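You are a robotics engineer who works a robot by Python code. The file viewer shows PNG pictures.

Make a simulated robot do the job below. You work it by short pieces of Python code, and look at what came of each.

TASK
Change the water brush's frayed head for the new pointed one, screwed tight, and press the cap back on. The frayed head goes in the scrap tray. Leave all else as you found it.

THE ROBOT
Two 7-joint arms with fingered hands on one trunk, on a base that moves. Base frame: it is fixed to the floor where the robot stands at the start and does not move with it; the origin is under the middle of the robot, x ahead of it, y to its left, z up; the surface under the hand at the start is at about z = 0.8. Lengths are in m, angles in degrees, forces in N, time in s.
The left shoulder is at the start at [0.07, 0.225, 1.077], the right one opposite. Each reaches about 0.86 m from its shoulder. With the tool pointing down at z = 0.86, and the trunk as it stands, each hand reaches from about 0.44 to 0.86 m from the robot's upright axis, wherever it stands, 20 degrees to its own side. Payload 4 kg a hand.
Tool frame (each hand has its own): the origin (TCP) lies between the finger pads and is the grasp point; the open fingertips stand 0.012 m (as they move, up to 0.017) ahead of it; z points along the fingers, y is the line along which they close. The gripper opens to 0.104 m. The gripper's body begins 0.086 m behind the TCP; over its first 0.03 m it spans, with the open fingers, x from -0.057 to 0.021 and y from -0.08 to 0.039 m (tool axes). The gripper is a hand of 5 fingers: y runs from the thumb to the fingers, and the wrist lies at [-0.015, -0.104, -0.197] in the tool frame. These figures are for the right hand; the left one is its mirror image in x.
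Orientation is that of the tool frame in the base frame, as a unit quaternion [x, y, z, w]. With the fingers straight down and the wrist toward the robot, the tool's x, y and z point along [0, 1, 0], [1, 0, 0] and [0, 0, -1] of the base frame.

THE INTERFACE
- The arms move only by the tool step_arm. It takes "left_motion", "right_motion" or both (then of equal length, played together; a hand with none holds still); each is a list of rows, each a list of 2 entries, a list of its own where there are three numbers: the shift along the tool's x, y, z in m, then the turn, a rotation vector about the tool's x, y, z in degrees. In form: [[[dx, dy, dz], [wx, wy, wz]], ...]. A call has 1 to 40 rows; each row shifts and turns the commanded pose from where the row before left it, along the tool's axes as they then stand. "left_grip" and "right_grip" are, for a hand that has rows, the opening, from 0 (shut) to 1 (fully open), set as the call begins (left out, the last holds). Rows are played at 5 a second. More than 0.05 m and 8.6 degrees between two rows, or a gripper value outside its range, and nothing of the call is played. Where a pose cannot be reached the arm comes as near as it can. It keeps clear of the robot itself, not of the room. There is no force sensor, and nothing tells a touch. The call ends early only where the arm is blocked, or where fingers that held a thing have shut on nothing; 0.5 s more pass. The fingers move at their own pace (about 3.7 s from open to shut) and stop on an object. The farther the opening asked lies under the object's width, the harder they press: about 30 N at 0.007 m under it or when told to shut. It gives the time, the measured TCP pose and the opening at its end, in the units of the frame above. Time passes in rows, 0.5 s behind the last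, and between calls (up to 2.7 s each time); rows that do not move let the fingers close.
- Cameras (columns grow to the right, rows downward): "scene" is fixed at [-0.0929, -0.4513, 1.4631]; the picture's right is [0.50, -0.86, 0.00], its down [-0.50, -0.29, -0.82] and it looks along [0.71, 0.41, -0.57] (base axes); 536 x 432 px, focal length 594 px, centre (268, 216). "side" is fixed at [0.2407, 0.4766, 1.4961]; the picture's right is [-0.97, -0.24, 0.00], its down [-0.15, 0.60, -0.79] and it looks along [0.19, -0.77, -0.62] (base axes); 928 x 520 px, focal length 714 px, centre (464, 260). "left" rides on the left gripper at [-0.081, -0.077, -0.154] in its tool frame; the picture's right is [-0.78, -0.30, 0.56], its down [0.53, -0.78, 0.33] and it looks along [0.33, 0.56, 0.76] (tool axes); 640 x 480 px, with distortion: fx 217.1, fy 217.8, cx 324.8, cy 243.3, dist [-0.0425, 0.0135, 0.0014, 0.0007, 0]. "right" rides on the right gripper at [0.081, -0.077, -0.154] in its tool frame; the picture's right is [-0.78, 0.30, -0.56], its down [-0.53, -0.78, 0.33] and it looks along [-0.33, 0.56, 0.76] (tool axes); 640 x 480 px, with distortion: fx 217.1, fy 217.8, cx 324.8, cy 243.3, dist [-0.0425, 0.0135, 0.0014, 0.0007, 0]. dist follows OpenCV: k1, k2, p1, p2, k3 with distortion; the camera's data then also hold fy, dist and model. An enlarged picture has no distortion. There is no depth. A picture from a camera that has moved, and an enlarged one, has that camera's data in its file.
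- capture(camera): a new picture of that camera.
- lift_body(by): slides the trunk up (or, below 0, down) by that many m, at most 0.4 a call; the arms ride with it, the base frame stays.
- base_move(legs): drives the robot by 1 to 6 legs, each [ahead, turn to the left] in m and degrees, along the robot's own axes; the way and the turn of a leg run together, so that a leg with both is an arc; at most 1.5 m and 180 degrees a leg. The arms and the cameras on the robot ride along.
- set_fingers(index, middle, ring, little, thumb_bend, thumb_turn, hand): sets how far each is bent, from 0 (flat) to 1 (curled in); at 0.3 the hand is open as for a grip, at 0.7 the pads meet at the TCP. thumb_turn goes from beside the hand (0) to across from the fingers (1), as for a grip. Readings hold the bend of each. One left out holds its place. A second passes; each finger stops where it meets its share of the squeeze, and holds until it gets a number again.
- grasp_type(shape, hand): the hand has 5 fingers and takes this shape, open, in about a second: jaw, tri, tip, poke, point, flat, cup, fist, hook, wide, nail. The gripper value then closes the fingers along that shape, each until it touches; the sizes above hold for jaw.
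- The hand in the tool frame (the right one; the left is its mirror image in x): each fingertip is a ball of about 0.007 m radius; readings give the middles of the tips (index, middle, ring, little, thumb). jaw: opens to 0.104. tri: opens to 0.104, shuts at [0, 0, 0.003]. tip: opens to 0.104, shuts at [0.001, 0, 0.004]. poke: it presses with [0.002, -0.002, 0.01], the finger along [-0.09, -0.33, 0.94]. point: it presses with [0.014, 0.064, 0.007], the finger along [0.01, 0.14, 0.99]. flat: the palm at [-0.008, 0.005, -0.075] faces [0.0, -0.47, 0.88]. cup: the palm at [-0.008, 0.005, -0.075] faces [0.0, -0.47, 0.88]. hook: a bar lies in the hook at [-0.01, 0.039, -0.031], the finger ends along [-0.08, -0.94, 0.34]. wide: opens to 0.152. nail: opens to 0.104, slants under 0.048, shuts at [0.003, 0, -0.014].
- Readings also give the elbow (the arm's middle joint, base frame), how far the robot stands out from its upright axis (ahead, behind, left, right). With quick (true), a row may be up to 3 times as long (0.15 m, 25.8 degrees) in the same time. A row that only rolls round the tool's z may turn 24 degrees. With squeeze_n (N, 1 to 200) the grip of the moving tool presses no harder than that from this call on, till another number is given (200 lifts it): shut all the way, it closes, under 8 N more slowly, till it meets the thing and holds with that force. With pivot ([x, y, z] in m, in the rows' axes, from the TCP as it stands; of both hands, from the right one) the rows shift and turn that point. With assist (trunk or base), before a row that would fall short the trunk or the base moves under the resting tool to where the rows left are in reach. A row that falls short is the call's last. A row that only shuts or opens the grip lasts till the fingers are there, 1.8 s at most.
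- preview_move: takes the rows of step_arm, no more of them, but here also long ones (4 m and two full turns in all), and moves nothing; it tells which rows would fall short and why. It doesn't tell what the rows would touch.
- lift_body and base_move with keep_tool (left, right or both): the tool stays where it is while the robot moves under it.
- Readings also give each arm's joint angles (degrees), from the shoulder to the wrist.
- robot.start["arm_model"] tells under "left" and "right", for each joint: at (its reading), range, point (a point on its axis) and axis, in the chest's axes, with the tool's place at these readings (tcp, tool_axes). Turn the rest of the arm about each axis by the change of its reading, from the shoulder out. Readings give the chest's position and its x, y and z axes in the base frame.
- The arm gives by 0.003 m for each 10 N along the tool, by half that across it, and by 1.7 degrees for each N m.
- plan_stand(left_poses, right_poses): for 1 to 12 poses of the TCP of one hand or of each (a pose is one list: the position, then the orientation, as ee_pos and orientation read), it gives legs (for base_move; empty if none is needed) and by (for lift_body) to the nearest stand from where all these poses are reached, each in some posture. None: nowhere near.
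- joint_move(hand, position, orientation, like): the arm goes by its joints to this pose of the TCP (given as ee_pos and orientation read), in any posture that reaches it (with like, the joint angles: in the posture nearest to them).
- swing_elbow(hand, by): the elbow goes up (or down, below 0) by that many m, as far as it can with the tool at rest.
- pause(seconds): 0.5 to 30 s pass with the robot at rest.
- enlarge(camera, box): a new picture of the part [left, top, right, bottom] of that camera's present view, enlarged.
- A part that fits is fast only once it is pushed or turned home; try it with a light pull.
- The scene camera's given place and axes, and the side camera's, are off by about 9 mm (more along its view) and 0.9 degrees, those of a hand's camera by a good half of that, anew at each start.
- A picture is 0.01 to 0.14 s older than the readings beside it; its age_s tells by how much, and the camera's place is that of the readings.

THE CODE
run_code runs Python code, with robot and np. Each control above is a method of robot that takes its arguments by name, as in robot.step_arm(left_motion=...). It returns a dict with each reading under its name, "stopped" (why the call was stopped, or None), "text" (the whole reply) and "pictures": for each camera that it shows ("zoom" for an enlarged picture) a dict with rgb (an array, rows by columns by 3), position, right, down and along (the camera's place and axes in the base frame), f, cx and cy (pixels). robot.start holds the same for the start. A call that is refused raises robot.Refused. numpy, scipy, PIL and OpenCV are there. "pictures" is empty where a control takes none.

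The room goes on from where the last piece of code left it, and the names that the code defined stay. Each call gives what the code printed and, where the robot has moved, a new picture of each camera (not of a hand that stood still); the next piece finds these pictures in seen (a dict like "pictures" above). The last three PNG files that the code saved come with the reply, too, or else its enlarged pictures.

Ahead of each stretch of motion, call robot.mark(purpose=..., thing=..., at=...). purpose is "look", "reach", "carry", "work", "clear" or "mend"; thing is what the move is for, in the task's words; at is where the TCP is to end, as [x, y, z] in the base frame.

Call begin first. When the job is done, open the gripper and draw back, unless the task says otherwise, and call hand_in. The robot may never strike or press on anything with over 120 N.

Request:
begin()

```text
The code runs in /workdir/runs/start0.
t: 0.0
left_ee_pos: [0.5296, 0.1615, 1.0606]
left_orientation: [0.707, 0.707, 0.0, 0.0]
left_opening: 0.1039
left_shape: jaw
left_bend: [0.3, 0.3, 0.3, 0.3, 0.3, 0.97]
left_fingertips: [[-0.0063, 0.058, 0.0029], [0.0111, 0.0591, 0.0035], [0.0284, 0.0597, -0.0004], [0.0426, 0.0571, -0.0192], [-0.0002, -0.0588, 0.0019]]
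left_joint angles: [81.7, 33.4, -43.6, 109.8, 58.1, -115.2, 53.6]
left_elbow: [0.3523, 0.394, 1.0497]
right_ee_pos: [0.5198, -0.3188, 1.0489]
right_orientation: [0.707, 0.707, 0.0, -0.001]
right_opening: 0.1037
right_shape: jaw
right_bend: [0.3, 0.3, 0.3, 0.3, 0.3, 0.97]
right_fingertips: [[0.0062, 0.0584, 0.0034], [-0.0114, 0.0587, 0.0048], [-0.0285, 0.0592, 0.0004], [-0.0428, 0.057, -0.0186], [-0.0001, -0.0591, 0.0009]]
right_joint angles: [76.1, 59.7, -39.0, 109.9, -110.6, 101.5, -142.8]
right_elbow: [0.2449, -0.5032, 1.0487]
trunk travel left (down, up): [-0.572, 0.368]
robot x, y, heading: [-0.0035, -0.0042, 0.2]
stands out: [0.605, 0.27, 0.473, 0.583]
chest position: [-0.0001, -0.0005, 1.0765]
chest axes: [[1.0, 0.0, -0.0002], [0.0, 1.0, 0.0001], [0.0002, -0.0001, 1.0]]
at 0 s; pictures: scene, right, left, side
```

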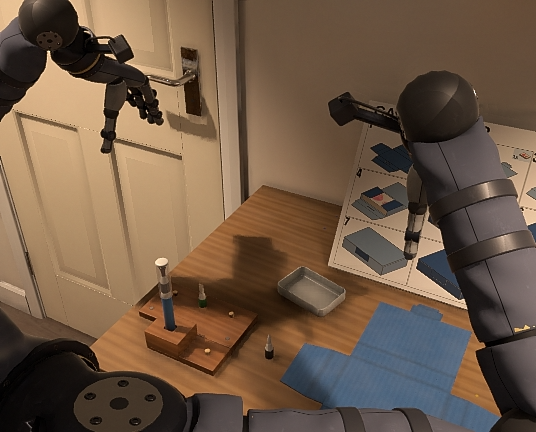

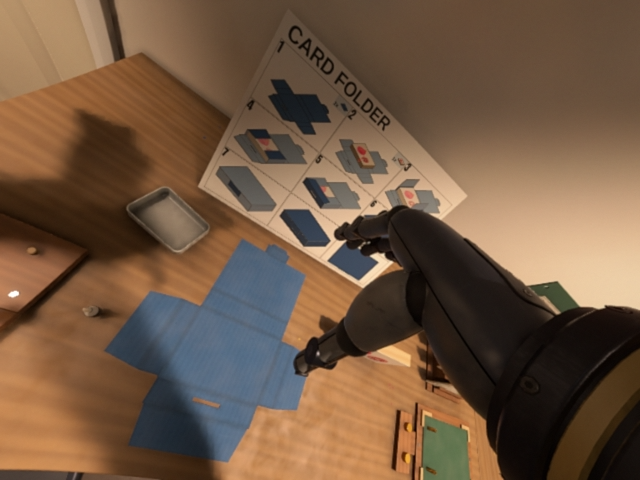

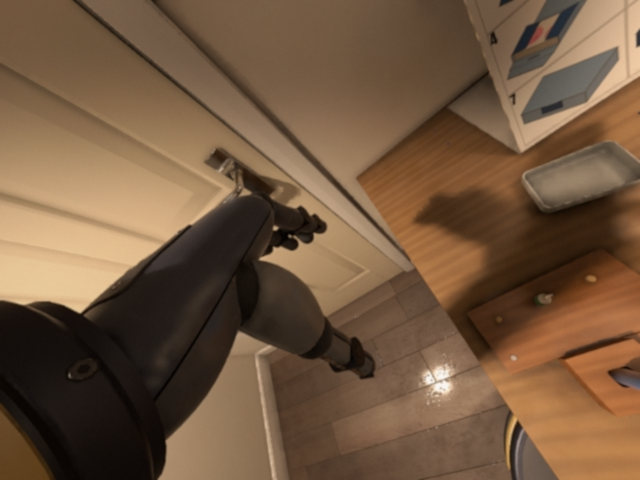

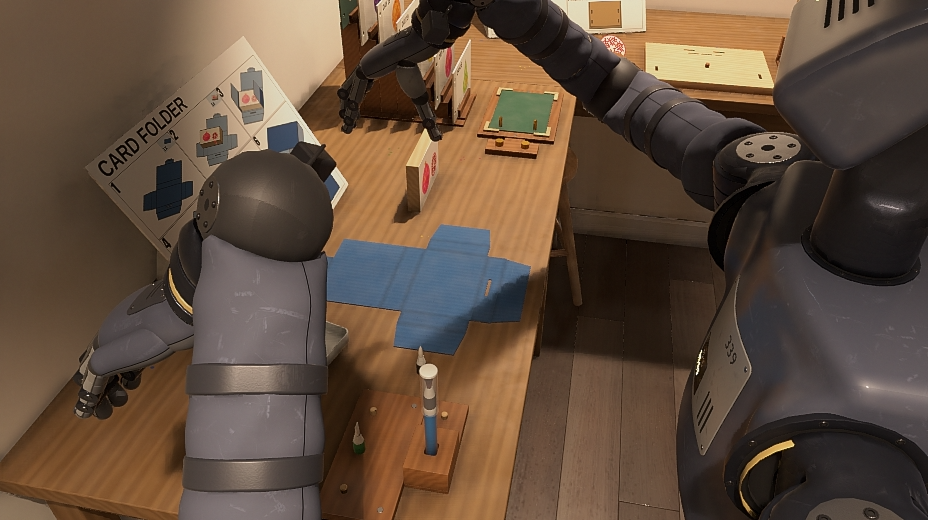

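```python
from PIL import Image
import json
print(robot.start.keys())
print(json.dumps(robot.start['arm_model'],default=str))
def sv(p,n): Image.fromarray(p['rgb']).save(n)
z1=robot.enlarge(camera='scene',box=[125,245,295,385])['pictures']['zoom']; sv(z1,'a.png')
z2=robot.enlarge(camera='side',box=[320,335,500,515])['pictures']['zoom']; sv(z2,'b.png')
for k,v in z1.items():
    print(k, v if k!='rgb' else v.shape)
```

```text
dict_keys(['stopped', 'text', 't', 'left_ee_pos', 'left_orientation', 'left_opening', 'left_shape', 'left_bend', 'left_fingertips', 'left_joint angles', 'left_elbow', 'right_ee_pos', 'right_orientation', 'right_opening', 'right_shape', 'right_bend', 'right_fingertips', 'right_joint angles', 'right_elbow', 'trunk travel left (down, up)', 'robot x, y, heading', 'stands out', 'chest position', 'chest axes', 'pictures', 'arm_model'])
{"left": {"at": [81.67, 33.45, -43.62, 109.79, 58.15, -115.17, 53.57], "range": [[-66.0, 170.0], [-23.0, 147.0], [-147.0, 147.0], [2.0, 144.0], [-164.0, 164.0], [-115.0, 115.0], [-172.0, 172.0]], "point": [[0.0698, 0.1551, 0.0001], [0.0698, 0.2251, 0.0001], [0.1515, 0.2796, -0.0119], [0.3519, 0.3954, -0.0266], [0.3878, 0.3297, 0.0414], [0.4243, 0.1762, 0.1812], [0.4574, 0.1762, 0.1373]], "axis": [[0.0, -1.0, 0.0001], [0.1447, 0.0001, 0.9895], [-0.8256, -0.5512, 0.1208], [0.295, -0.6041, -0.7403], [-0.1731, 0.7282, -0.6632], [-0.6425, -0.5938, -0.4843], [-0.602, 0.0001, 0.7985]], "slides": [false, false, false, false, false, false, false], "tcp": [0.5288, 0.1612, -0.016], "tool_axes": [[0.0001, 1.0, 0.0], [1.0, -0.0001, 0.0002], [0.0002, 0.0, -1.0]]}, "right": {"at": [76.1, 59.68, -38.96, 109.93, -110.59, 101.46, -142.79], "range": [[-66.0, 170.0], [-23.0, 147.0], [-147.0, 147.0], [2.0, 144.0], [-164.0, 164.0], [-115.0, 115.0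], [-172.0, 172.0]], "point": [[0.0698, -0.1549, 0.0001], [0.0698, -0.2249, 0.0001], [0.1183, -0.3104, -0.0119], [0.2458, -0.5034, -0.0274], [0.3099, -0.4587, 0.0369], [0.4161, -0.3337, 0.1694], [0.4492, -0.3337, 0.1255]], "axis": [[0.0, -1.0, 0.0001], [-0.2401, -0.0001, -0.9707], [0.4901, -0.8632, -0.1212], [-0.5006, -0.3926, 0.7716], [0.5037, 0.5928, 0.6284], [-0.483, 0.7964, -0.3641], [0.6019, -0.0001, -0.7986]], "slides": [false, false, false, false, false, false, false], "tcp": [0.5205, -0.3188, -0.0279], "tool_axes": [[0.0, 1.0, -0.0001], [1.0, 0.0, 0.0001], [0.0001, -0.0001, -1.0]]}}
position [-0.0929 -0.4513  1.4631]
right [ 0.5027 -0.8645  0.    ]
down [-0.4961 -0.2885 -0.819 ]
along [ 0.708   0.4117 -0.5739]
f 1831.2
cx 447.0
cy -89.5
age_s 0.028
rgb (432, 536, 3)
at 0 s; pictures: a.png, b.png
```

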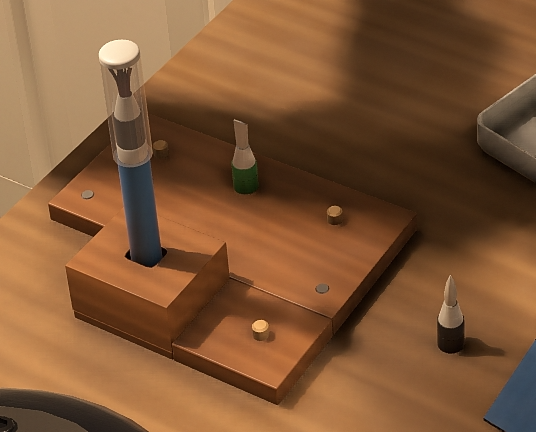

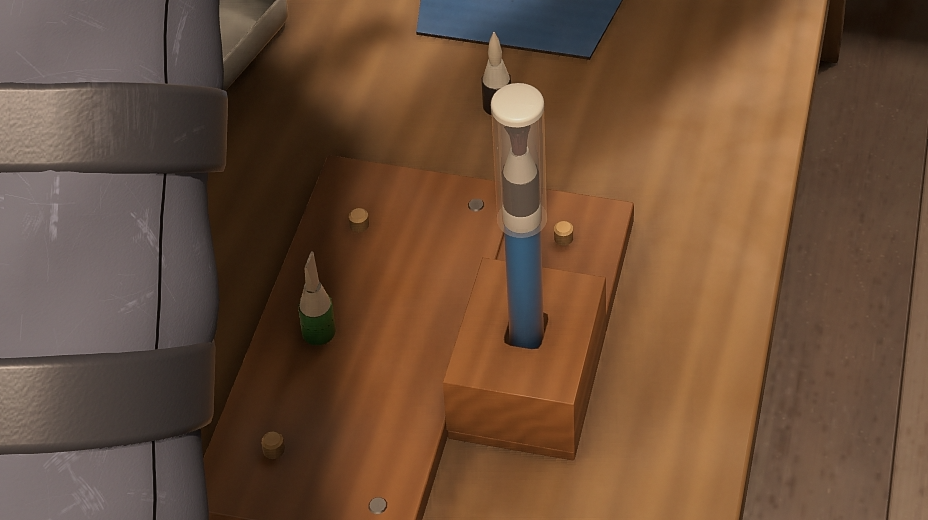

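```python
Z={}
def zoom(cam,box,name=None):
    p=robot.enlarge(camera=cam,box=box)['pictures']['zoom']
    if name: sv(p,name+'.png'); Z[name]=p
    return p
zoom('scene',[120,250,220,340],'s1')
zoom('side',[385,355,485,465],'d1')
zoom('left',[460,220,640,440],'l1')
```

```text
at 0 s; pictures: s1.png, d1.png, l1.png
```

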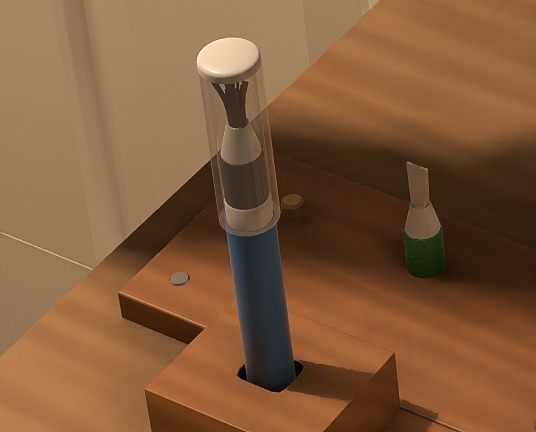

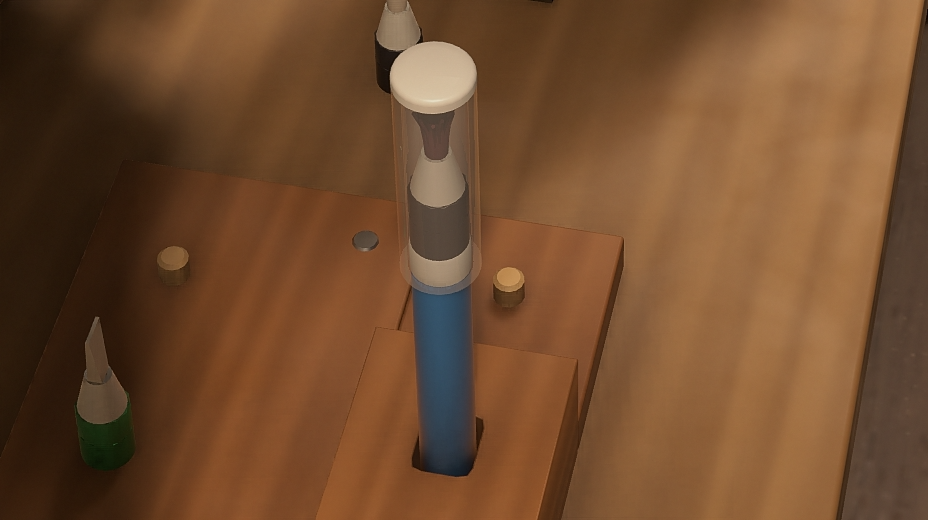

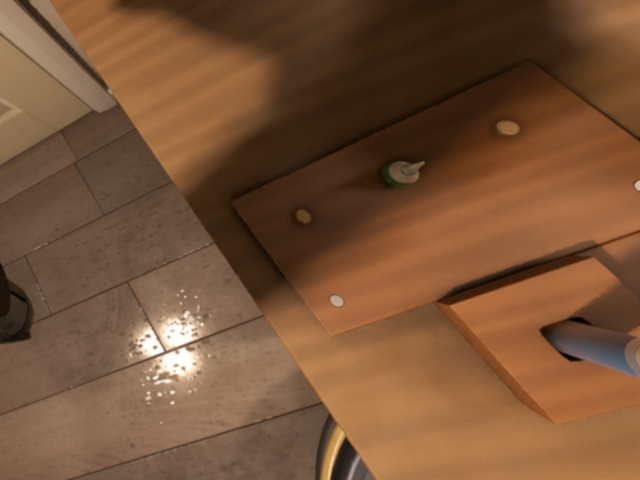

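```python
zoom('scene',[135,295,225,367],'s2')
zoom('side',[380,415,490,502],'d2')
zoom('right',[0,170,220,350],'r1')
```

```text
at 0 s; pictures: s2.png, d2.png, r1.png
```

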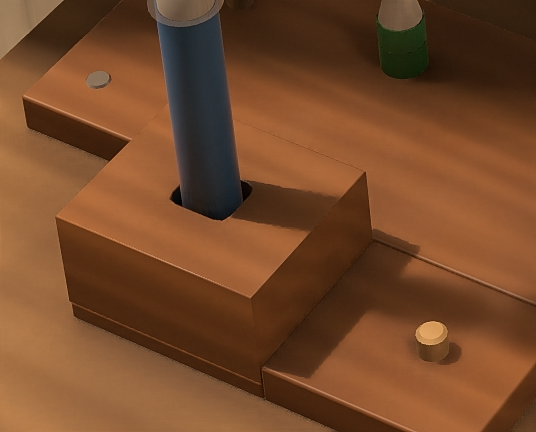

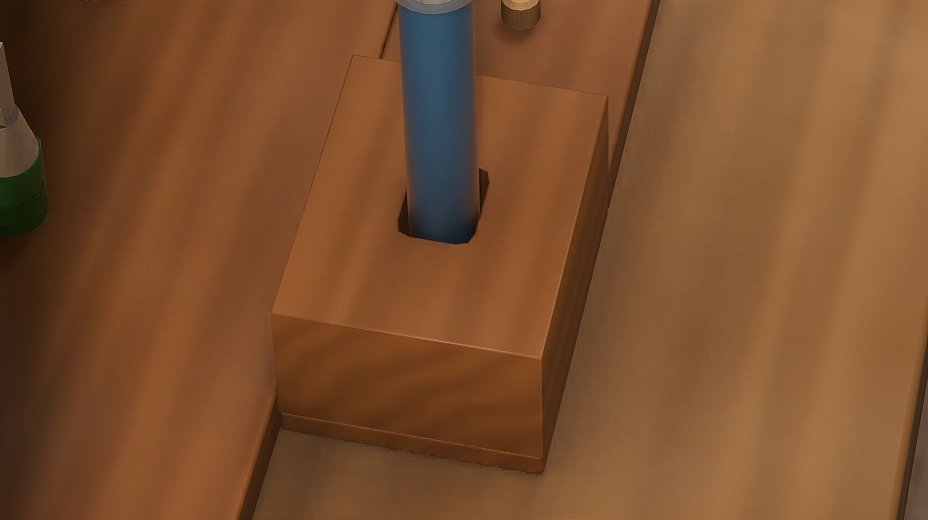

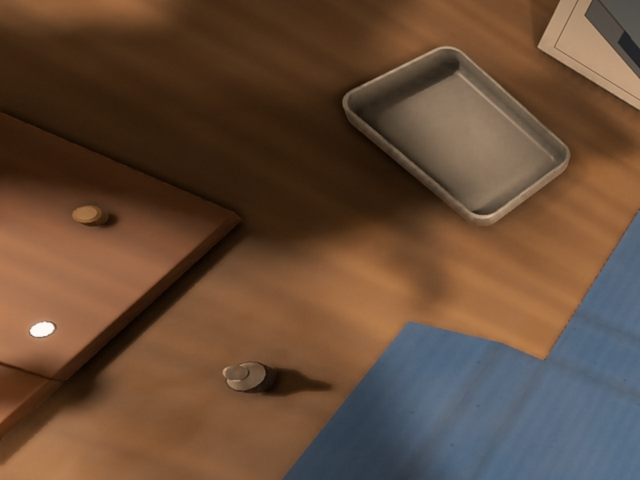

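```python
zoom('scene',[225,310,315,382],'s3')
zoom('side',[370,330,480,417],'d3')
zoom('scene',[262,250,362,330],'s4')
```

```text
at 0 s; pictures: s3.png, d3.png, s4.png
```

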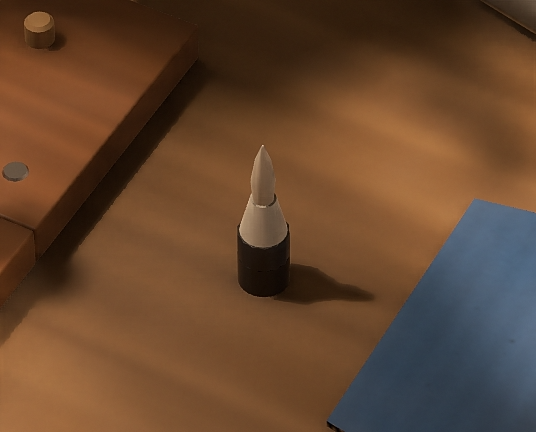

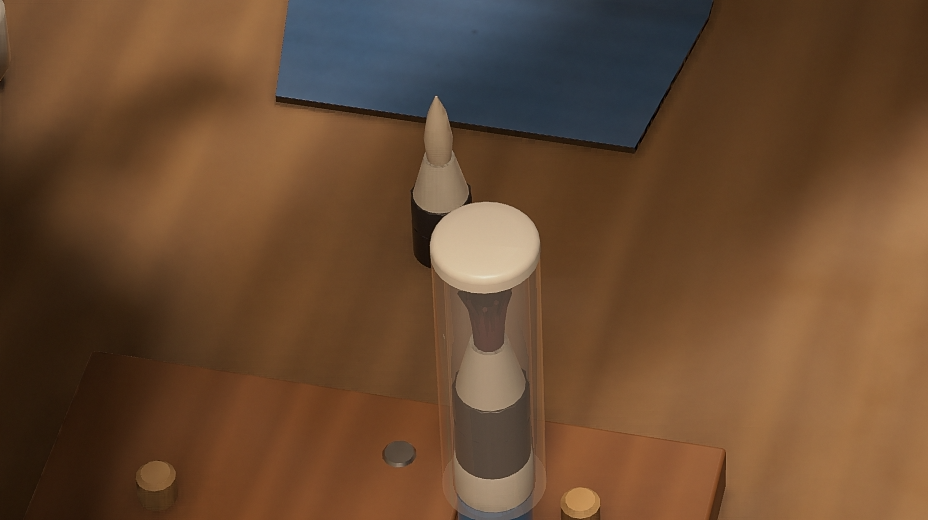

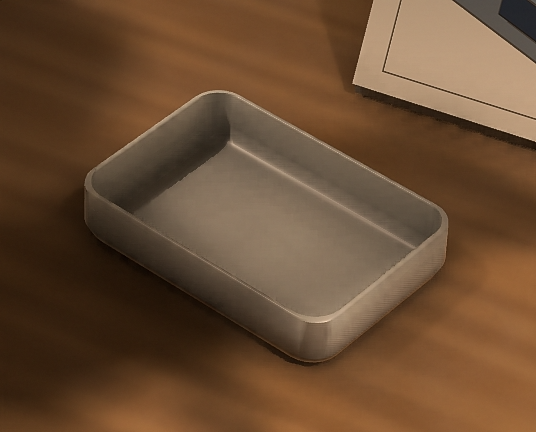

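```python
from scipy.spatial.transform import Rotation as Rot
from scipy.optimize import least_squares
Z['a']=z1; Z['b']=z2
def ray(p,u,v):
    d=np.array(p['along'])+np.array(p['right'])*(u-p['cx'])/p['f']+np.array(p['down'])*(v-p['cy'])/p.get('fy',p['f'])
    return np.array(p['position'],float),d/np.linalg.norm(d)
def tri(obs):
    A=np.zeros((3,3));b=np.zeros(3);R=[]
    for n,u,v in obs:
        o,d=ray(Z[n],u,v);M=np.eye(3)-np.outer(d,d);A+=M;b+=M@o;R.append((o,M))
    x=np.linalg.solve(A,b)
    return x,[round(1000*np.linalg.norm(M@(x-o)),1) for o,M in R]
def onz(n,u,v,z):
    o,d=ray(Z[n],u,v);return o+d*(z-o[2])/d[2]
np.set_printoptions(precision=4,suppress=True)
F={
'captop':[('s1',229,56),('d1',433.5,71)],
'newtip':[('s3',262.5,145),('d3',436,96),('r1',223,372)],
'pegA':[('s3',39,21),('d1',173,257),('r1',86,214.5),('l1',509,128)],
'screwA':[('s3',15,170.5),('d1',365,239.5),('r1',42,329)],
'pegB':[('s2',431,331),('d1',509,278)],
'screwB':[('s2',98,78),('b',378,505),('l1',337,301)],
'pegC':[('s1',292,201),('b',272,439),('l1',304,216)],
'blk1':[('s2',56,217),('d2',541,358),('l1',557,422)],
'blk2':[('s2',251,297),('d2',607,96)],
'blk3':[('s2',366,172),('d2',353,55),('l1',593,257)],
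'card1':[('s3',328,421),('d3',636,148)],
'card2':[('s3',476,199),('d3',276,97),('r1',409,322)],
'greentip':[('s1',417,164),('d1',95,324),('l1',424,163)],
}
for k,o in F.items(): print(k,*tri(o))
for n in ['l1','r1']: print({k:v for k,v in Z[n].items() if k!='rgb'})
```

```text
captop [ 0.3892 -0.0089  0.9467] [np.float64(9.4), np.float64(9.4)]
newtip [ 0.4401 -0.1458  0.8353] [np.float64(10.3), np.float64(12.0), np.float64(5.3)]
pegA [ 0.4716 -0.06    0.8106] [np.float64(11.9), np.float64(13.3), np.float64(7.6), np.float64(10.3)]
screwA [ 0.4305 -0.0777  0.8002] [np.float64(10.9), np.float64(11.1), np.float64(6.1)]
pegB [ 0.3916 -0.0734  0.8023] [np.float64(9.2), np.float64(9.2)]
screwB [0.4222 0.0618 0.7959] [np.float64(6.4), np.float64(13.5), np.float64(8.3)]
pegC [0.4695 0.048  0.8004] [np.float64(7.9), np.float64(14.0), np.float64(7.6)]
blk1 [0.3568 0.0179 0.8239] [np.float64(6.2), np.float64(13.1), np.float64(8.6)]
blk2 [ 0.3653 -0.0393  0.8196] [np.float64(8.5), np.float64(8.5)]
blk3 [ 0.4094 -0.0404  0.8243] [np.float64(7.7), np.float64(14.0), np.float64(8.8)]
card1 [ 0.4088 -0.1871  0.7872] [np.float64(9.8), np.float64(9.8)]
card2 [ 0.491  -0.1812  0.7877] [np.float64(10.2), np.float64(12.4), np.float64(4.2)]
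greentip [ 0.47   -0.01    0.8434] [np.float64(9.5), np.float64(14.5), np.float64(9.2)]
{'position': array([0.4516, 0.0794, 1.214 ]), 'right': array([-0.2966, -0.775 , -0.558 ]), 'down': array([-0.7763,  0.5359, -0.3317]), 'along': array([ 0.5561,  0.3348, -0.7607]), 'f': 461.2, 'cx': -75.7, 'cy': 52.0, 'age_s': 0.032}
{'position': array([ 0.4442, -0.2375,  1.2019]), 'right': array([ 0.2953, -0.7769,  0.5561]), 'down': array([-0.7775, -0.5337, -0.3326]), 'along': array([ 0.5552, -0.3341, -0.7617]), 'f': 561.9, 'cx': 871.8, 'cy': 196.5, 'age_s': 0.042}
at 0 s; pictures: none, as the robot has not moved
```

```python
S=robot.start
def pose(r,h): return np.array(r[h+'_ee_pos']),Rot.from_quat(r[h+'_orientation'])
def tips(r,h):
    p,R=pose(r,h); return p+R.apply(np.array(r[h+'_fingertips']))
def proj(p,X):
    d=np.atleast_2d(X)-p['position']
    z=d@p['along']
    return np.c_[p['cx']+p['f']*(d@p['right'])/z,p['cy']+p.get('fy',p['f'])*(d@p['down'])/z]
from PIL import ImageDraw
def overlay(p,X,name,r=0.007):
    im=Image.fromarray(p['rgb']).copy();d=ImageDraw.Draw(im)
    for x,(u,v) in zip(np.atleast_2d(X),proj(p,X)):
        rr=r*p['f']/((x-p['position'])@p['along'])
        if rr>0:
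            d.ellipse([u-rr,v-rr,u+rr,v+rr],outline=(0,255,0))
    im.save(name)
p=zoom('scene',[85,80,185,160],'sfl');overlay(p,tips(S,'left'),'o1.png');print(proj(p,tips(S,'left')))
p=zoom('side',[320,70,460,150],'dfr');overlay(p,tips(S,'right'),'o2.png');print(proj(p,tips(S,'right')))
p=zoom('side',[40,345,180,425],'dfl');overlay(p,tips(S,'left'),'o3.png');print(proj(p,tips(S,'left')))
overlay(Z['sfl'],tips(S,'left'),'o1.png');overlay(Z['dfr'],tips(S,'right'),'o2.png');overlay(Z['dfl'],tips(S,'left'),'o3.png')
```

```text
[[379.6844 134.9376]
 [337.4122 123.4156]
 [293.2316  99.1153]
 [243.9289  35.0662]
 [ 94.3136 279.8434]]
[[247.7697 414.1992]
 [276.9439 380.7022]
 [301.1468 324.003 ]
 [326.726  211.5956]
 [813.9055 453.9329]]
[[ 675.2705  265.1467]
 [ 586.0803  371.2715]
 [ 485.6006  457.8148]
 [ 379.6186  449.6716]
 [1513.3734  471.4632]]
at 0 s; pictures: o1.png, o2.png, o3.png
```

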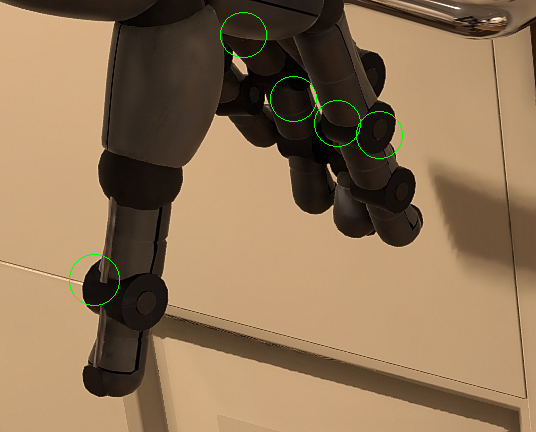

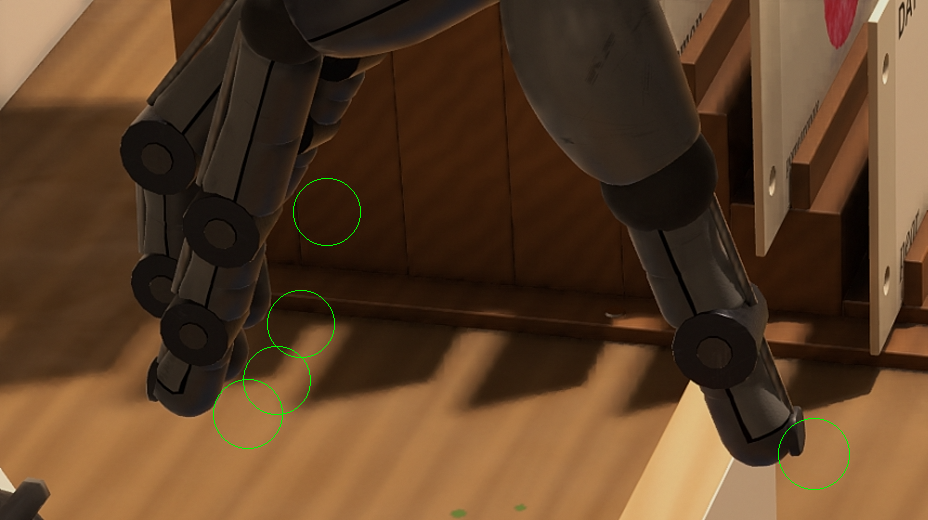

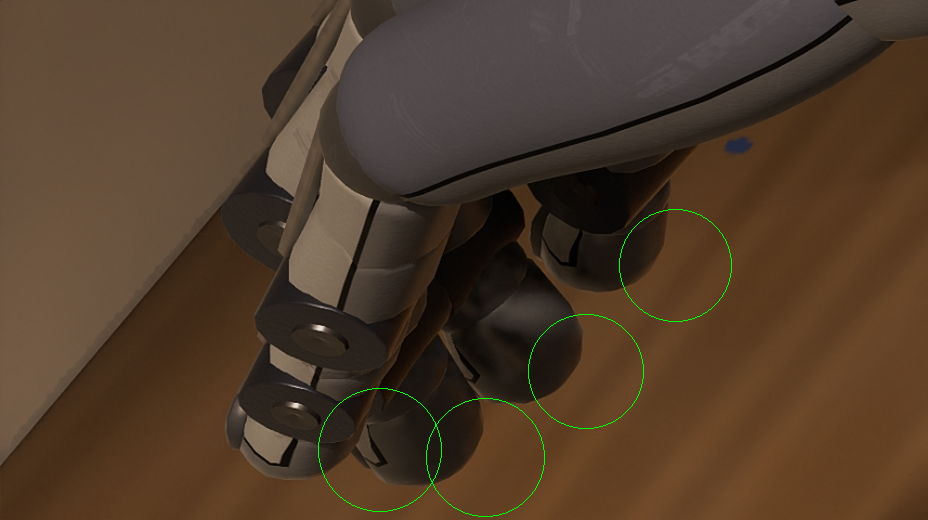

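```python
p=zoom('scene',[365,200,455,272],'sfr');print(proj(p,tips(S,'right')))
p=zoom('right',[240,200,480,390],'rf');print(proj(p,tips(S,'right')))
p=zoom('left',[200,195,440,390],'lf');print(proj(p,tips(S,'left')))
overlay(Z['sfr'],tips(S,'right'),'o1.png');overlay(Z['rf'],tips(S,'right'),'o2.png');overlay(Z['lf'],tips(S,'left'),'o3.png')
```

```text
[[417.9074 -44.4488]
 [496.9027 -17.4563]
 [580.2413 -13.7034]
 [663.0655 -65.9351]
 [268.0818 236.5983]]
[[256.8557  79.6841]
 [286.8497 103.532 ]
 [323.4955 120.7128]
 [380.1049 128.7422]
 [169.1423 395.3435]]
[[304.1899  87.023 ]
 [273.8784 108.0274]
 [238.7268 125.3048]
 [184.3674 133.7836]
 [391.2283 388.5958]]
at 0 s; pictures: o1.png, o2.png, o3.png
```

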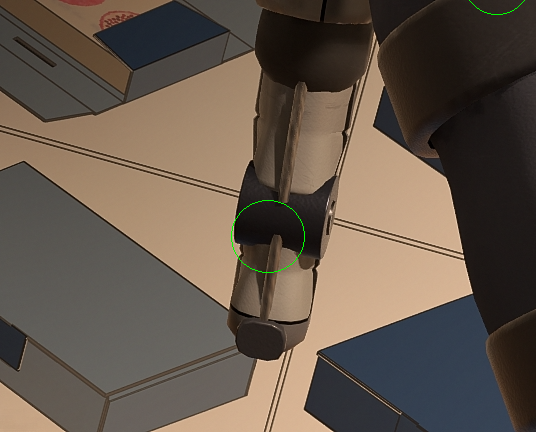

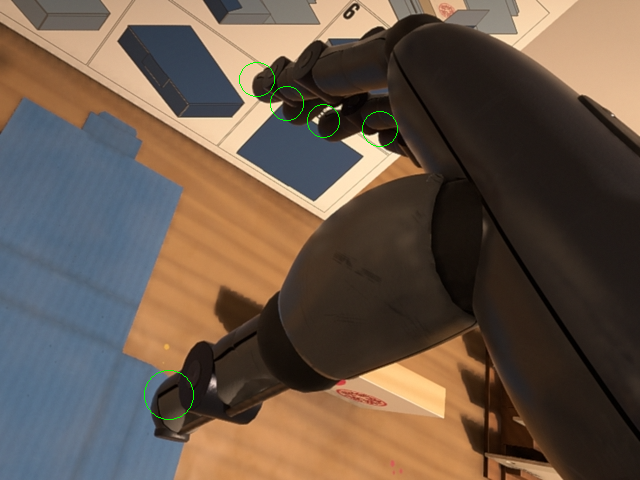

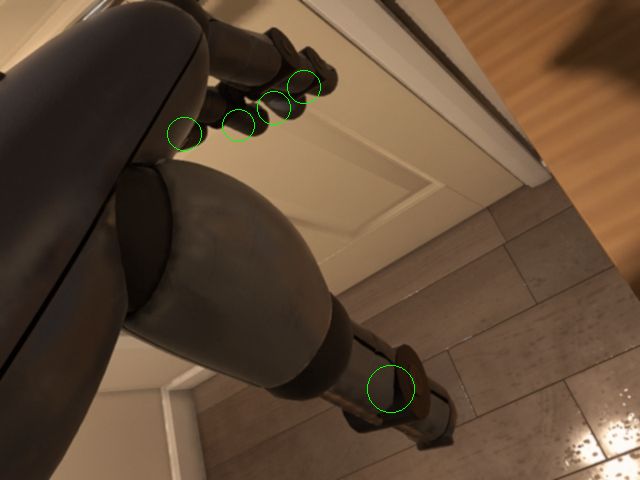

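```python
CAM={'a':'scene','b':'side'}
for n in Z:
    if n not in CAM: CAM[n]={'s':'scene','d':'side','l':'left','r':'right'}[n[0]]
TL=tips(S,'left');TR=tips(S,'right')
K=[('sfl',398,222,TL[0]),('sfl',357,213,TL[1]),('sfl',315,190,TL[2]),('sfl',115,371,TL[4]),('sfr',268,316,TR[4]),
('dfr',187,383,TR[0]),('dfr',757,429,TR[4]),('dfl',297,418,TL[3]),('dfl',422,425,TL[2]),('dfl',523,345,TL[1]),('dfl',607,235,TL[0]),
('rf',270,84,TR[0]),('rf',295,107,TR[1]),('rf',333,125,TR[2]),('rf',176,408,TR[4]),
('lf',321,78,TL[0]),('lf',289,103,TL[1]),('lf',253,120,TL[2]),('lf',192,133,TL[3]),('lf',432,415,TL[4])]
cams=['scene','side','left','right']
OFF={c:np.zeros(6) for c in cams}
def camof(n): return CAM.get(n) or {'s':'scene','d':'side','l':'left','r':'right'}[n[0]]
def corr(p,o):
    M=np.c_[p['right'],p['down'],p['along']]
    M2=M@Rot.from_rotvec(o[3:]).as_matrix()
    q=dict(p);q['position']=np.array(p['position'])+M@o[:3];q['right'],q['down'],q['along']=M2.T
    return q
def C(n): return corr(Z[n],OFF[camof(n)])
def ray2(n,u,v): return ray(C(n),u,v)
def tri(obs):
    A=np.zeros((3,3));b=np.zeros(3);R=[]
    for n,u,v in obs:
        o,d=ray2(n,u,v);M=np.eye(3)-np.outer(d,d);A+=M;b+=M@o;R.append((o,M))
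    x=np.linalg.solve(A,b)
    return x,[float(round(1000*np.linalg.norm(M@(x-o)),1)) for o,M in R]
def onz(n,u,v,z):
    o,d=ray2(n,u,v);return o+d*(z-o[2])/d[2]
def BA():
    names=list(F)
    x0=np.r_[np.concatenate([OFF[c] for c in cams]),np.concatenate([tri(F[k])[0] for k in names])]
    def res(x):
        O={c:x[6*i:6*i+6] for i,c in enumerate(cams)};r=[];cc={}
        def cp(n):
            if n not in cc: cc[n]=corr(Z[n],O[camof(n)])
            return cc[n]
        for c in cams:
            s=1 if c in('scene','side') else .6
            r+=list(O[c]/(s*np.array([.007,.007,.012,.012,.012,.012])))
        def one(n,u,v,X,sig):
            p=cp(n);z=(X-p['position'])@p['along']
            return list((proj(p,X)[0]-[u,v])*z/p['f']/sig)
        for n,u,v,X in K: r+=one(n,u,v,X,.001)
        for j,k in enumerate(names):
            for n,u,v in F[k]: r+=one(n,u,v,x[24+3*j:27+3*j],.0005 if camof(n) in('scene','side') else .0008)
        return np.array(r)
    s=least_squares(res,x0,loss='soft_l1',f_scale=2,x_scale=0.01)
    for i,c in enumerate(cams): OFF[c]=s.x[6*i:6*i+6];print(c,OFF[c][:3]*1000,np.degrees(OFF[c][3:]))
    print('known res',np.round(s.fun[24:24+2*len(K)],1))
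    for k in names: print(k,*tri(F[k]))
BA()
```

```text
scene [ -2.0088  -2.0152 -13.9223] [ 1.2224 -0.0668  0.3687]
side [-1.4302  8.41    3.7531] [0.1885 0.7    0.3489]
left [-9.0012  0.3696 16.1514] [-0.4396  0.2766  0.3183]
right [-1.0371 -1.358   2.3589] [ 0.1536 -0.6856 -0.0106]
known res [-0.2  0.5 -0.4 -0.1 -0.9 -0.3  1.1 -0.7 -0.  -0.3  0.4  1.   0.4 -0.8
  1.1  0.1 -0.8  0.5 -0.6 -0.3  0.1  0.1 -1.5  0.1  0.6  0.5  0.2  0.2
  0.6 -0.5  0.5  0.6  0.1 -0.2 -0.7  0.5  0.5 -0.8 -0.5 -0.7]
captop [0.3857 0.0019 0.9609] [0.1, 0.1]
newtip [ 0.4377 -0.1398  0.846 ] [0.1, 0.2, 0.3]
pegA [ 0.4724 -0.0505  0.8177] [0.1, 0.2, 0.2, 0.5]
screwA [ 0.4282 -0.0718  0.8118] [0.3, 0.2, 0.4]
pegB [ 0.3875 -0.063   0.8182] [0.0, 0.0]
screwB [0.4237 0.0735 0.8119] [0.1, 0.0, 0.2]
pegC [0.4693 0.0596 0.8177] [0.2, 0.3, 0.2]
blk1 [0.3601 0.0309 0.835 ] [0.4, 0.2, 0.5]
blk2 [ 0.3618 -0.0285  0.8355] [0.2, 0.2]
blk3 [ 0.4115 -0.027   0.835 ] [0.3, 0.2, 0.4]
card1 [ 0.4038 -0.1772  0.8014] [0.2, 0.2]
card2 [ 0.487  -0.1749  0.801 ] [0.2, 0.1, 0.2]
greentip [0.4704 0.003  0.8572] [0.8, 0.7, 1.3]
at 0 s; pictures: none, as the robot has not moved
```

```python
import cv2
def rect(n,c,z0,z1,w=0.016,s=6000):
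    # resample the picture on the vertical plane through the axis c that faces the camera
    p=C(n);h=np.array([c[0],c[1],0])-p['position'];h[2]=0;h/=np.linalg.norm(h);r=np.array([h[1],-h[0],0])
    us=np.arange(-w,w,1/s);zs=np.arange(z1,z0,-1/s)
    U,Zz=np.meshgrid(us,zs);X=np.array([c[0],c[1],0])+U[...,None]*r+Zz[...,None]*np.array([0,0,1])
    uv=proj(p,X.reshape(-1,3)).reshape(*U.shape,2).astype(np.float32)
    im=cv2.remap(p['rgb'],uv[...,0],uv[...,1],cv2.INTER_CUBIC)
    im=np.clip(255*(im/255.)**0.7,0,255).astype(np.uint8)
    for z in np.arange(np.ceil(z0*200)/200,z1,0.005):
        y=int((z1-z)*s);cv2.line(im,(0,y),(8,y),(0,255,0),1);cv2.putText(im,'%d'%round(z*1000),(8,y+4),0,0.33,(255,255,0),1)
    for u in np.arange(-.01,.0101,.005):
        x=int((u+w)*s);cv2.line(im,(x,0),(x,8),(0,255,0),1)
    return im
B=np.array([0.3857,0.002]);NH=np.array([0.4377,-0.1398])
def rings(n,rs,name=None):
    p=C(n);im=np.clip(255*(p['rgb']/255.)**0.7,0,255).astype(np.uint8).copy()
    for c,z,r in rs:
        t=np.linspace(0,2*np.pi,25)[:-1];X=np.c_[c[0]+r*np.cos(t),c[1]+r*np.sin(t),z+0*t]
        for u,v in proj(p,X):
            if 0<=u<im.shape[1]-1 and 0<=v<im.shape[0]-1: im[int(round(v)),int(round(u))]=(0,255,0)
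    if name: Image.fromarray(im).save(name)
    return im
ims=[rect('s1',B,.825,.975),rect('d1',B,.825,.975),rect('s3',NH,.75,.9),rect('d3',NH,.75,.9)]
m=min(i.shape[0] for i in ims)
Image.fromarray(np.hstack([i[:m] for i in ims])).save('o1.png')
```

```text
at 0 s; pictures: o1.png
```

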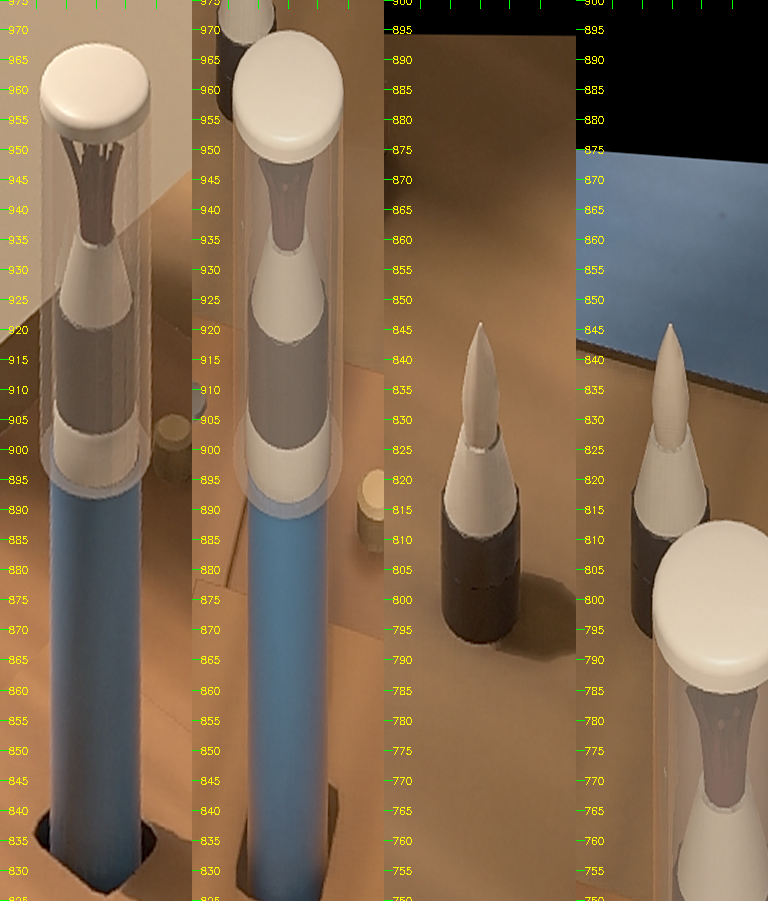

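```python
AM=S['arm_model']
def fk(h,q,pts=False):
    m=AM[h];R=np.eye(3);t=np.zeros(3);P=[];A=[]
    for i in range(7):
        a=np.array(m['axis'][i]);a/=np.linalg.norm(a);p=np.array(m['point'][i])
        P.append(R@p+t);A.append(R@a)
        Ri=Rot.from_rotvec(a*np.radians(q[i]-m['at'][i])).as_matrix()
        t=t+R@(p-Ri@p);R=R@Ri
    T=R@np.array(m['tcp'])+t;Rt=R@np.array(m['tool_axes']).T
    return (T,Rt,np.array(P),np.array(A)) if pts else (T,Rt)
def ik(h,p,R,q0,it=60,marg=3):
    lo,hi=np.array(AM[h]['range']).T;q=np.clip(np.array(q0,float),lo+marg,hi-marg);mid=(lo+hi)/2;half=(hi-lo)/2
    for k in range(it):
        T,Rt,P,A=fk(h,q,True)
        e=np.r_[p-T,0.2*Rot.from_matrix(R@Rt.T).as_rotvec()]
        J=np.r_[np.cross(A,T-P).T,0.2*A.T]
        g=-((q-mid)/half)**5*0.08 if k<it-15 else np.zeros(7)
        free=np.ones(7,bool)
        for _ in range(3):
            Jf=J*free;Ji=Jf.T@np.linalg.inv(Jf@Jf.T+1e-4*np.eye(6))
            dq=np.degrees(Ji@e+(np.eye(7)-Ji@Jf)@(g*free))
            dq*=min(1,12/np.abs(dq).max()) if np.abs(dq).max()>0 else 1
            bad=((q+dq<lo+marg)|(q+dq>hi-marg))&free
            if not bad.any():break
            free&=~bad
        q=np.clip(q+dq,lo+marg,hi-marg)
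    T,Rt=fk(h,q)
    return q,np.linalg.norm(np.r_[p-T,0.2*Rot.from_matrix(R@Rt.T).as_rotvec()])
R0=np.array([[0,1,0],[1,0,0],[0,0,-1.]]).T
def down(yaw): return Rot.from_euler('z',yaw,degrees=True).as_matrix()@R0
qR=np.array(S['right_joint angles']);qL=np.array(S['left_joint angles'])
import time;t0=time.time()
for back in [0,.1,.18]:
  for up in [0,.1,.2]:
    ch=np.array([-back,0,1.0765+up]);p=np.array([*B,.919])-ch
    q0,e=ik('right',p,down(45),qR,100);out=[]
    for sg in(-1,1):
        q=q0;y=45
        while abs(y-45)<260:
            q2,e2=ik('right',p,down(y+sg*10),q,24)
            if e2>.002 or np.abs(q2-q).max()>45:break
            q=q2;y+=sg*10
        out.append((y,np.round(q)))
    print(back,up,round(e,4),np.round(q0),out)
print(time.time()-t0)
```

```text
0 0 0.0 [  96.   34.  -87.  133. -113.   70. -120.] [(-215, array([ 109.,   22., -107.,   98.,  -36.,   71.,   97.])), (75, array([  96.,   38.,  -88.,  125.,  -93.,   56., -164.]))]
0 0.1 0.0 [  81.   34.  -94.  132. -134.   68. -119.] [(-215, array([  93.,   22., -105.,   98.,  -51.,   67.,   98.])), (75, array([  91.,   37., -103.,  125., -109.,   44., -160.]))]
0 0.2 0.0 [  64.   34.  -97.  125. -150.   63. -122.] [(-215, array([  77.,   21., -101.,   92.,  -65.,   67.,   95.])), (85, array([  96.,   26., -129.,  115., -111.,   19., -166.]))]
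0.1 0 0.0 [  95.   33.  -89.  114. -108.   63. -138.] [(-215, array([ 104.,   14., -106.,   72.,  -36.,   84.,   86.])), (65, array([  94.,   34.,  -88.,  108.,  -92.,   57., -168.]))]
0.1 0.1 0.0 [  86.   32.  -96.  113. -123.   55. -134.] [(-215, array([  91.,   14., -103.,   71.,  -47.,   80.,   84.])), (65, array([  90.,   33., -101.,  108., -102.,   43., -165.]))]
0.1 0.2 0.0 [  75.   30. -101.  107. -136.   48. -131.] [(-215, array([ 77.,  12., -98.,  64., -59.,  79.,  80.])), (65, array([  85.,   29., -113.,  102., -113.,   30., -160.]))]
0.18 0 0.0 [  95.   28.  -90.   96. -101.   58. -152.] [(-115, array([ 110.,  -20., -135.,   38.,  -51.,  112.,  -23.])), (55, array([  94.,   28.,  -89.,   93.,  -93.,   57., -168.]))]
0.18 0.1 0.0 [  89.   27.  -99.   96. -111.   47. -148.] [(-115, array([  92.,  -17., -117.,   35.,  -76.,  112.,  -18.])), (55, array([  90.,   28., -100.,   93., -100.,   44., -166.]))]
0.18 0.2 0.0 [  82.   24. -107.   90. -120.   37. -143.] [(-105, array([  78.,  -18., -108.,   31.,  -99.,  106.,  -25.])), (55, array([  85.,   24., -111.,   86., -105.,   30., -163.]))]
3.3504321575164795
at 0 s; pictures: none, as the robot has not moved
```

```python
CMD={h:(np.array(S[h+'_ee_pos'])*.5+.5*(np.array(AM[h]['tcp'])+[0,0,1.0765]),R0.copy()) for h in('left','right')}
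def rel(a,b):
    return [list(map(float,a[1].T@(b[0]-a[0]))),list(map(float,Rot.from_matrix(a[1].T@b[1]).as_rotvec(degrees=True)))]
def rows_of(start,poses):
    out=[];a=start
    for b in poses: out.append(rel(a,b));a=b
    return out
def sideR(tilt,yaw=0):
    t=np.radians(tilt);z=np.array([0,-np.cos(t),-np.sin(t)]);y=np.array([1.,0,0]);x=np.cross(y,z)
    return Rot.from_euler('z',yaw,degrees=True).as_matrix()@np.c_[x,y,z]
P=lambda *a:np.array(a,float)
r=robot.preview_move(right_motion=rows_of(CMD['right'],[(P(*B,1.02),down(30)),(P(*B,.919),down(30))]+[(P(*B,.919),down(y)) for y in range(0,-241,-30)]))
print(r['text'])
r=robot.preview_move(right_motion=rows_of(CMD['right'],[(P(*B,1.02),down(30)),(P(*B,.919),down(30))]+[(P(*B,.919),down(y)) for y in range(45,200,15)]))
print(r['text'])
r=robot.preview_move(left_motion=rows_of(CMD['left'],[(P(B[0],.09,.91),sideR(15)),(P(*B,.878),sideR(15))]))
print(r['text'])
print(ik('left',P(*B,.878)-[0,0,1.0765],sideR(15),qL,100))
print(r.keys())
```

```text
every row is in reach
right fingertips at the last pose, as now bent (base frame): [[0.352, 0.049, 0.916], [0.366, 0.059, 0.915], [0.381, 0.067, 0.919], [0.395, 0.073, 0.938], [0.416, -0.049, 0.917]]
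right hand would fall short: row 6, 7, 8, 9, 10, 11, 12, 13 (row 6: joint 7 at its end (1 is at the shoulder); short by 0.0 m and 10.0 degrees; another posture of the arm reaches the last pose; with assist the robot looks for a place from which the rows are in reach)
right fingertips at the last pose, as now bent (base frame): [[0.332, -0.019, 0.916], [0.326, -0.003, 0.915], [0.322, 0.014, 0.919], [0.32, 0.029, 0.938], [0.443, 0.017, 0.917]]
every row is in reach
left fingertips at the last pose, as now bent (base frame): [[0.444, -0.003, 0.883], [0.445, 0.001, 0.867], [0.446, 0.009, 0.851], [0.443, 0.031, 0.842], [0.327, 0.0, 0.878]]
(array([ -1.7029,  33.774 , -27.0532, 137.8803,  39.5045, -37.6078,
        74.1071]), np.float64(2.0476951028275692e-16))
dict_keys(['stopped', 'text', 'every row is in reach', 'left fingertips at the last pose, as now bent (base frame)', 'pictures'])
at 0 s; pictures: scene, side
```

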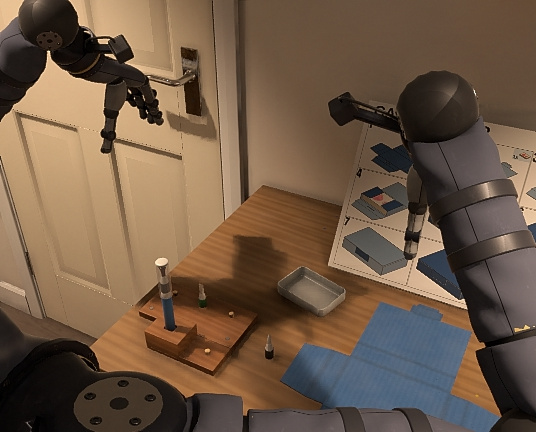

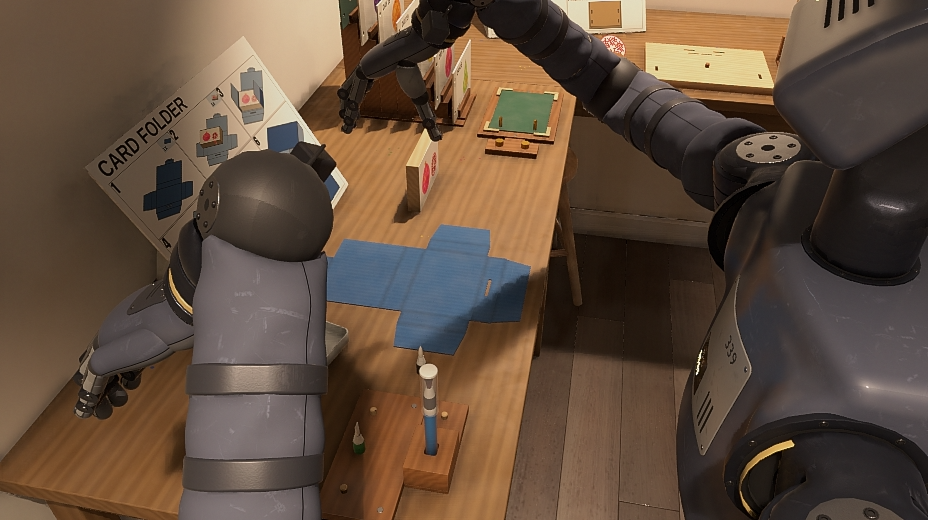

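```python
robot.mark(purpose='reach',thing='water brush barrel and cap',at=[float(B[0]),float(B[1]),0.878])
r=robot.grasp_type(shape='tri',hand='left')
r=robot.grasp_type(shape='tri',hand='right')
print(r['text'])
p=zoom('scene',[65,40,205,160],'s5');p=zoom('side',[300,0,560,150],'d5');p=zoom('right',[240,200,480,390],'r5')
overlay(C('s5'),tips(r,'left'),'o1.png');overlay(C('d5'),tips(r,'right'),'o2.png');overlay(C('r5'),tips(r,'right'),'o3.png')
```

```text
t: 1.8
left_ee_pos: [0.5296, 0.1615, 1.0606]
left_orientation: [0.707, 0.707, 0.0, 0.0]
left_opening: 0.1025
left_shape: tri
left_bend: [0.31, 0.3, 0.95, 0.96, 0.3, 0.97]
left_fingertips: [[-0.0079, 0.0582, 0.0032], [0.0092, 0.0588, 0.0043], [0.0247, -0.007, -0.0547], [0.0371, -0.0091, -0.0607], [0.0003, -0.0588, 0.0018]]
left_joint angles: [81.7, 33.4, -43.6, 109.8, 58.1, -115.2, 53.6]
left_elbow: [0.3523, 0.394, 1.0497]
right_ee_pos: [0.5197, -0.3188, 1.0489]
right_orientation: [0.707, 0.707, 0.0, -0.001]
right_opening: 0.1021
right_shape: tri
right_bend: [0.31, 0.3, 0.92, 0.92, 0.3, 0.97]
right_fingertips: [[0.0079, 0.0584, 0.0026], [-0.009, 0.0591, 0.004], [-0.0252, -0.0072, -0.05], [-0.0367, -0.0086, -0.0549], [-0.0001, -0.0591, 0.0009]]
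right_joint angles: [76.1, 59.7, -39.0, 109.9, -110.6, 101.5, -142.8]
right_elbow: [0.2477, -0.5059, 1.0516]
trunk travel left (down, up): [-0.572, 0.368]
robot x, y, heading: [-0.0035, -0.0042, 0.2]
stands out: [0.605, 0.27, 0.473, 0.583]
chest position: [-0.0001, -0.0005, 1.0765]
chest axes: [[1.0, 0.0, -0.0001], [0.0, 1.0, 0.0001], [0.0001, -0.0001, 1.0]]
at 2 s; pictures: scene, side, o1.png, o2.png, o3.png
```

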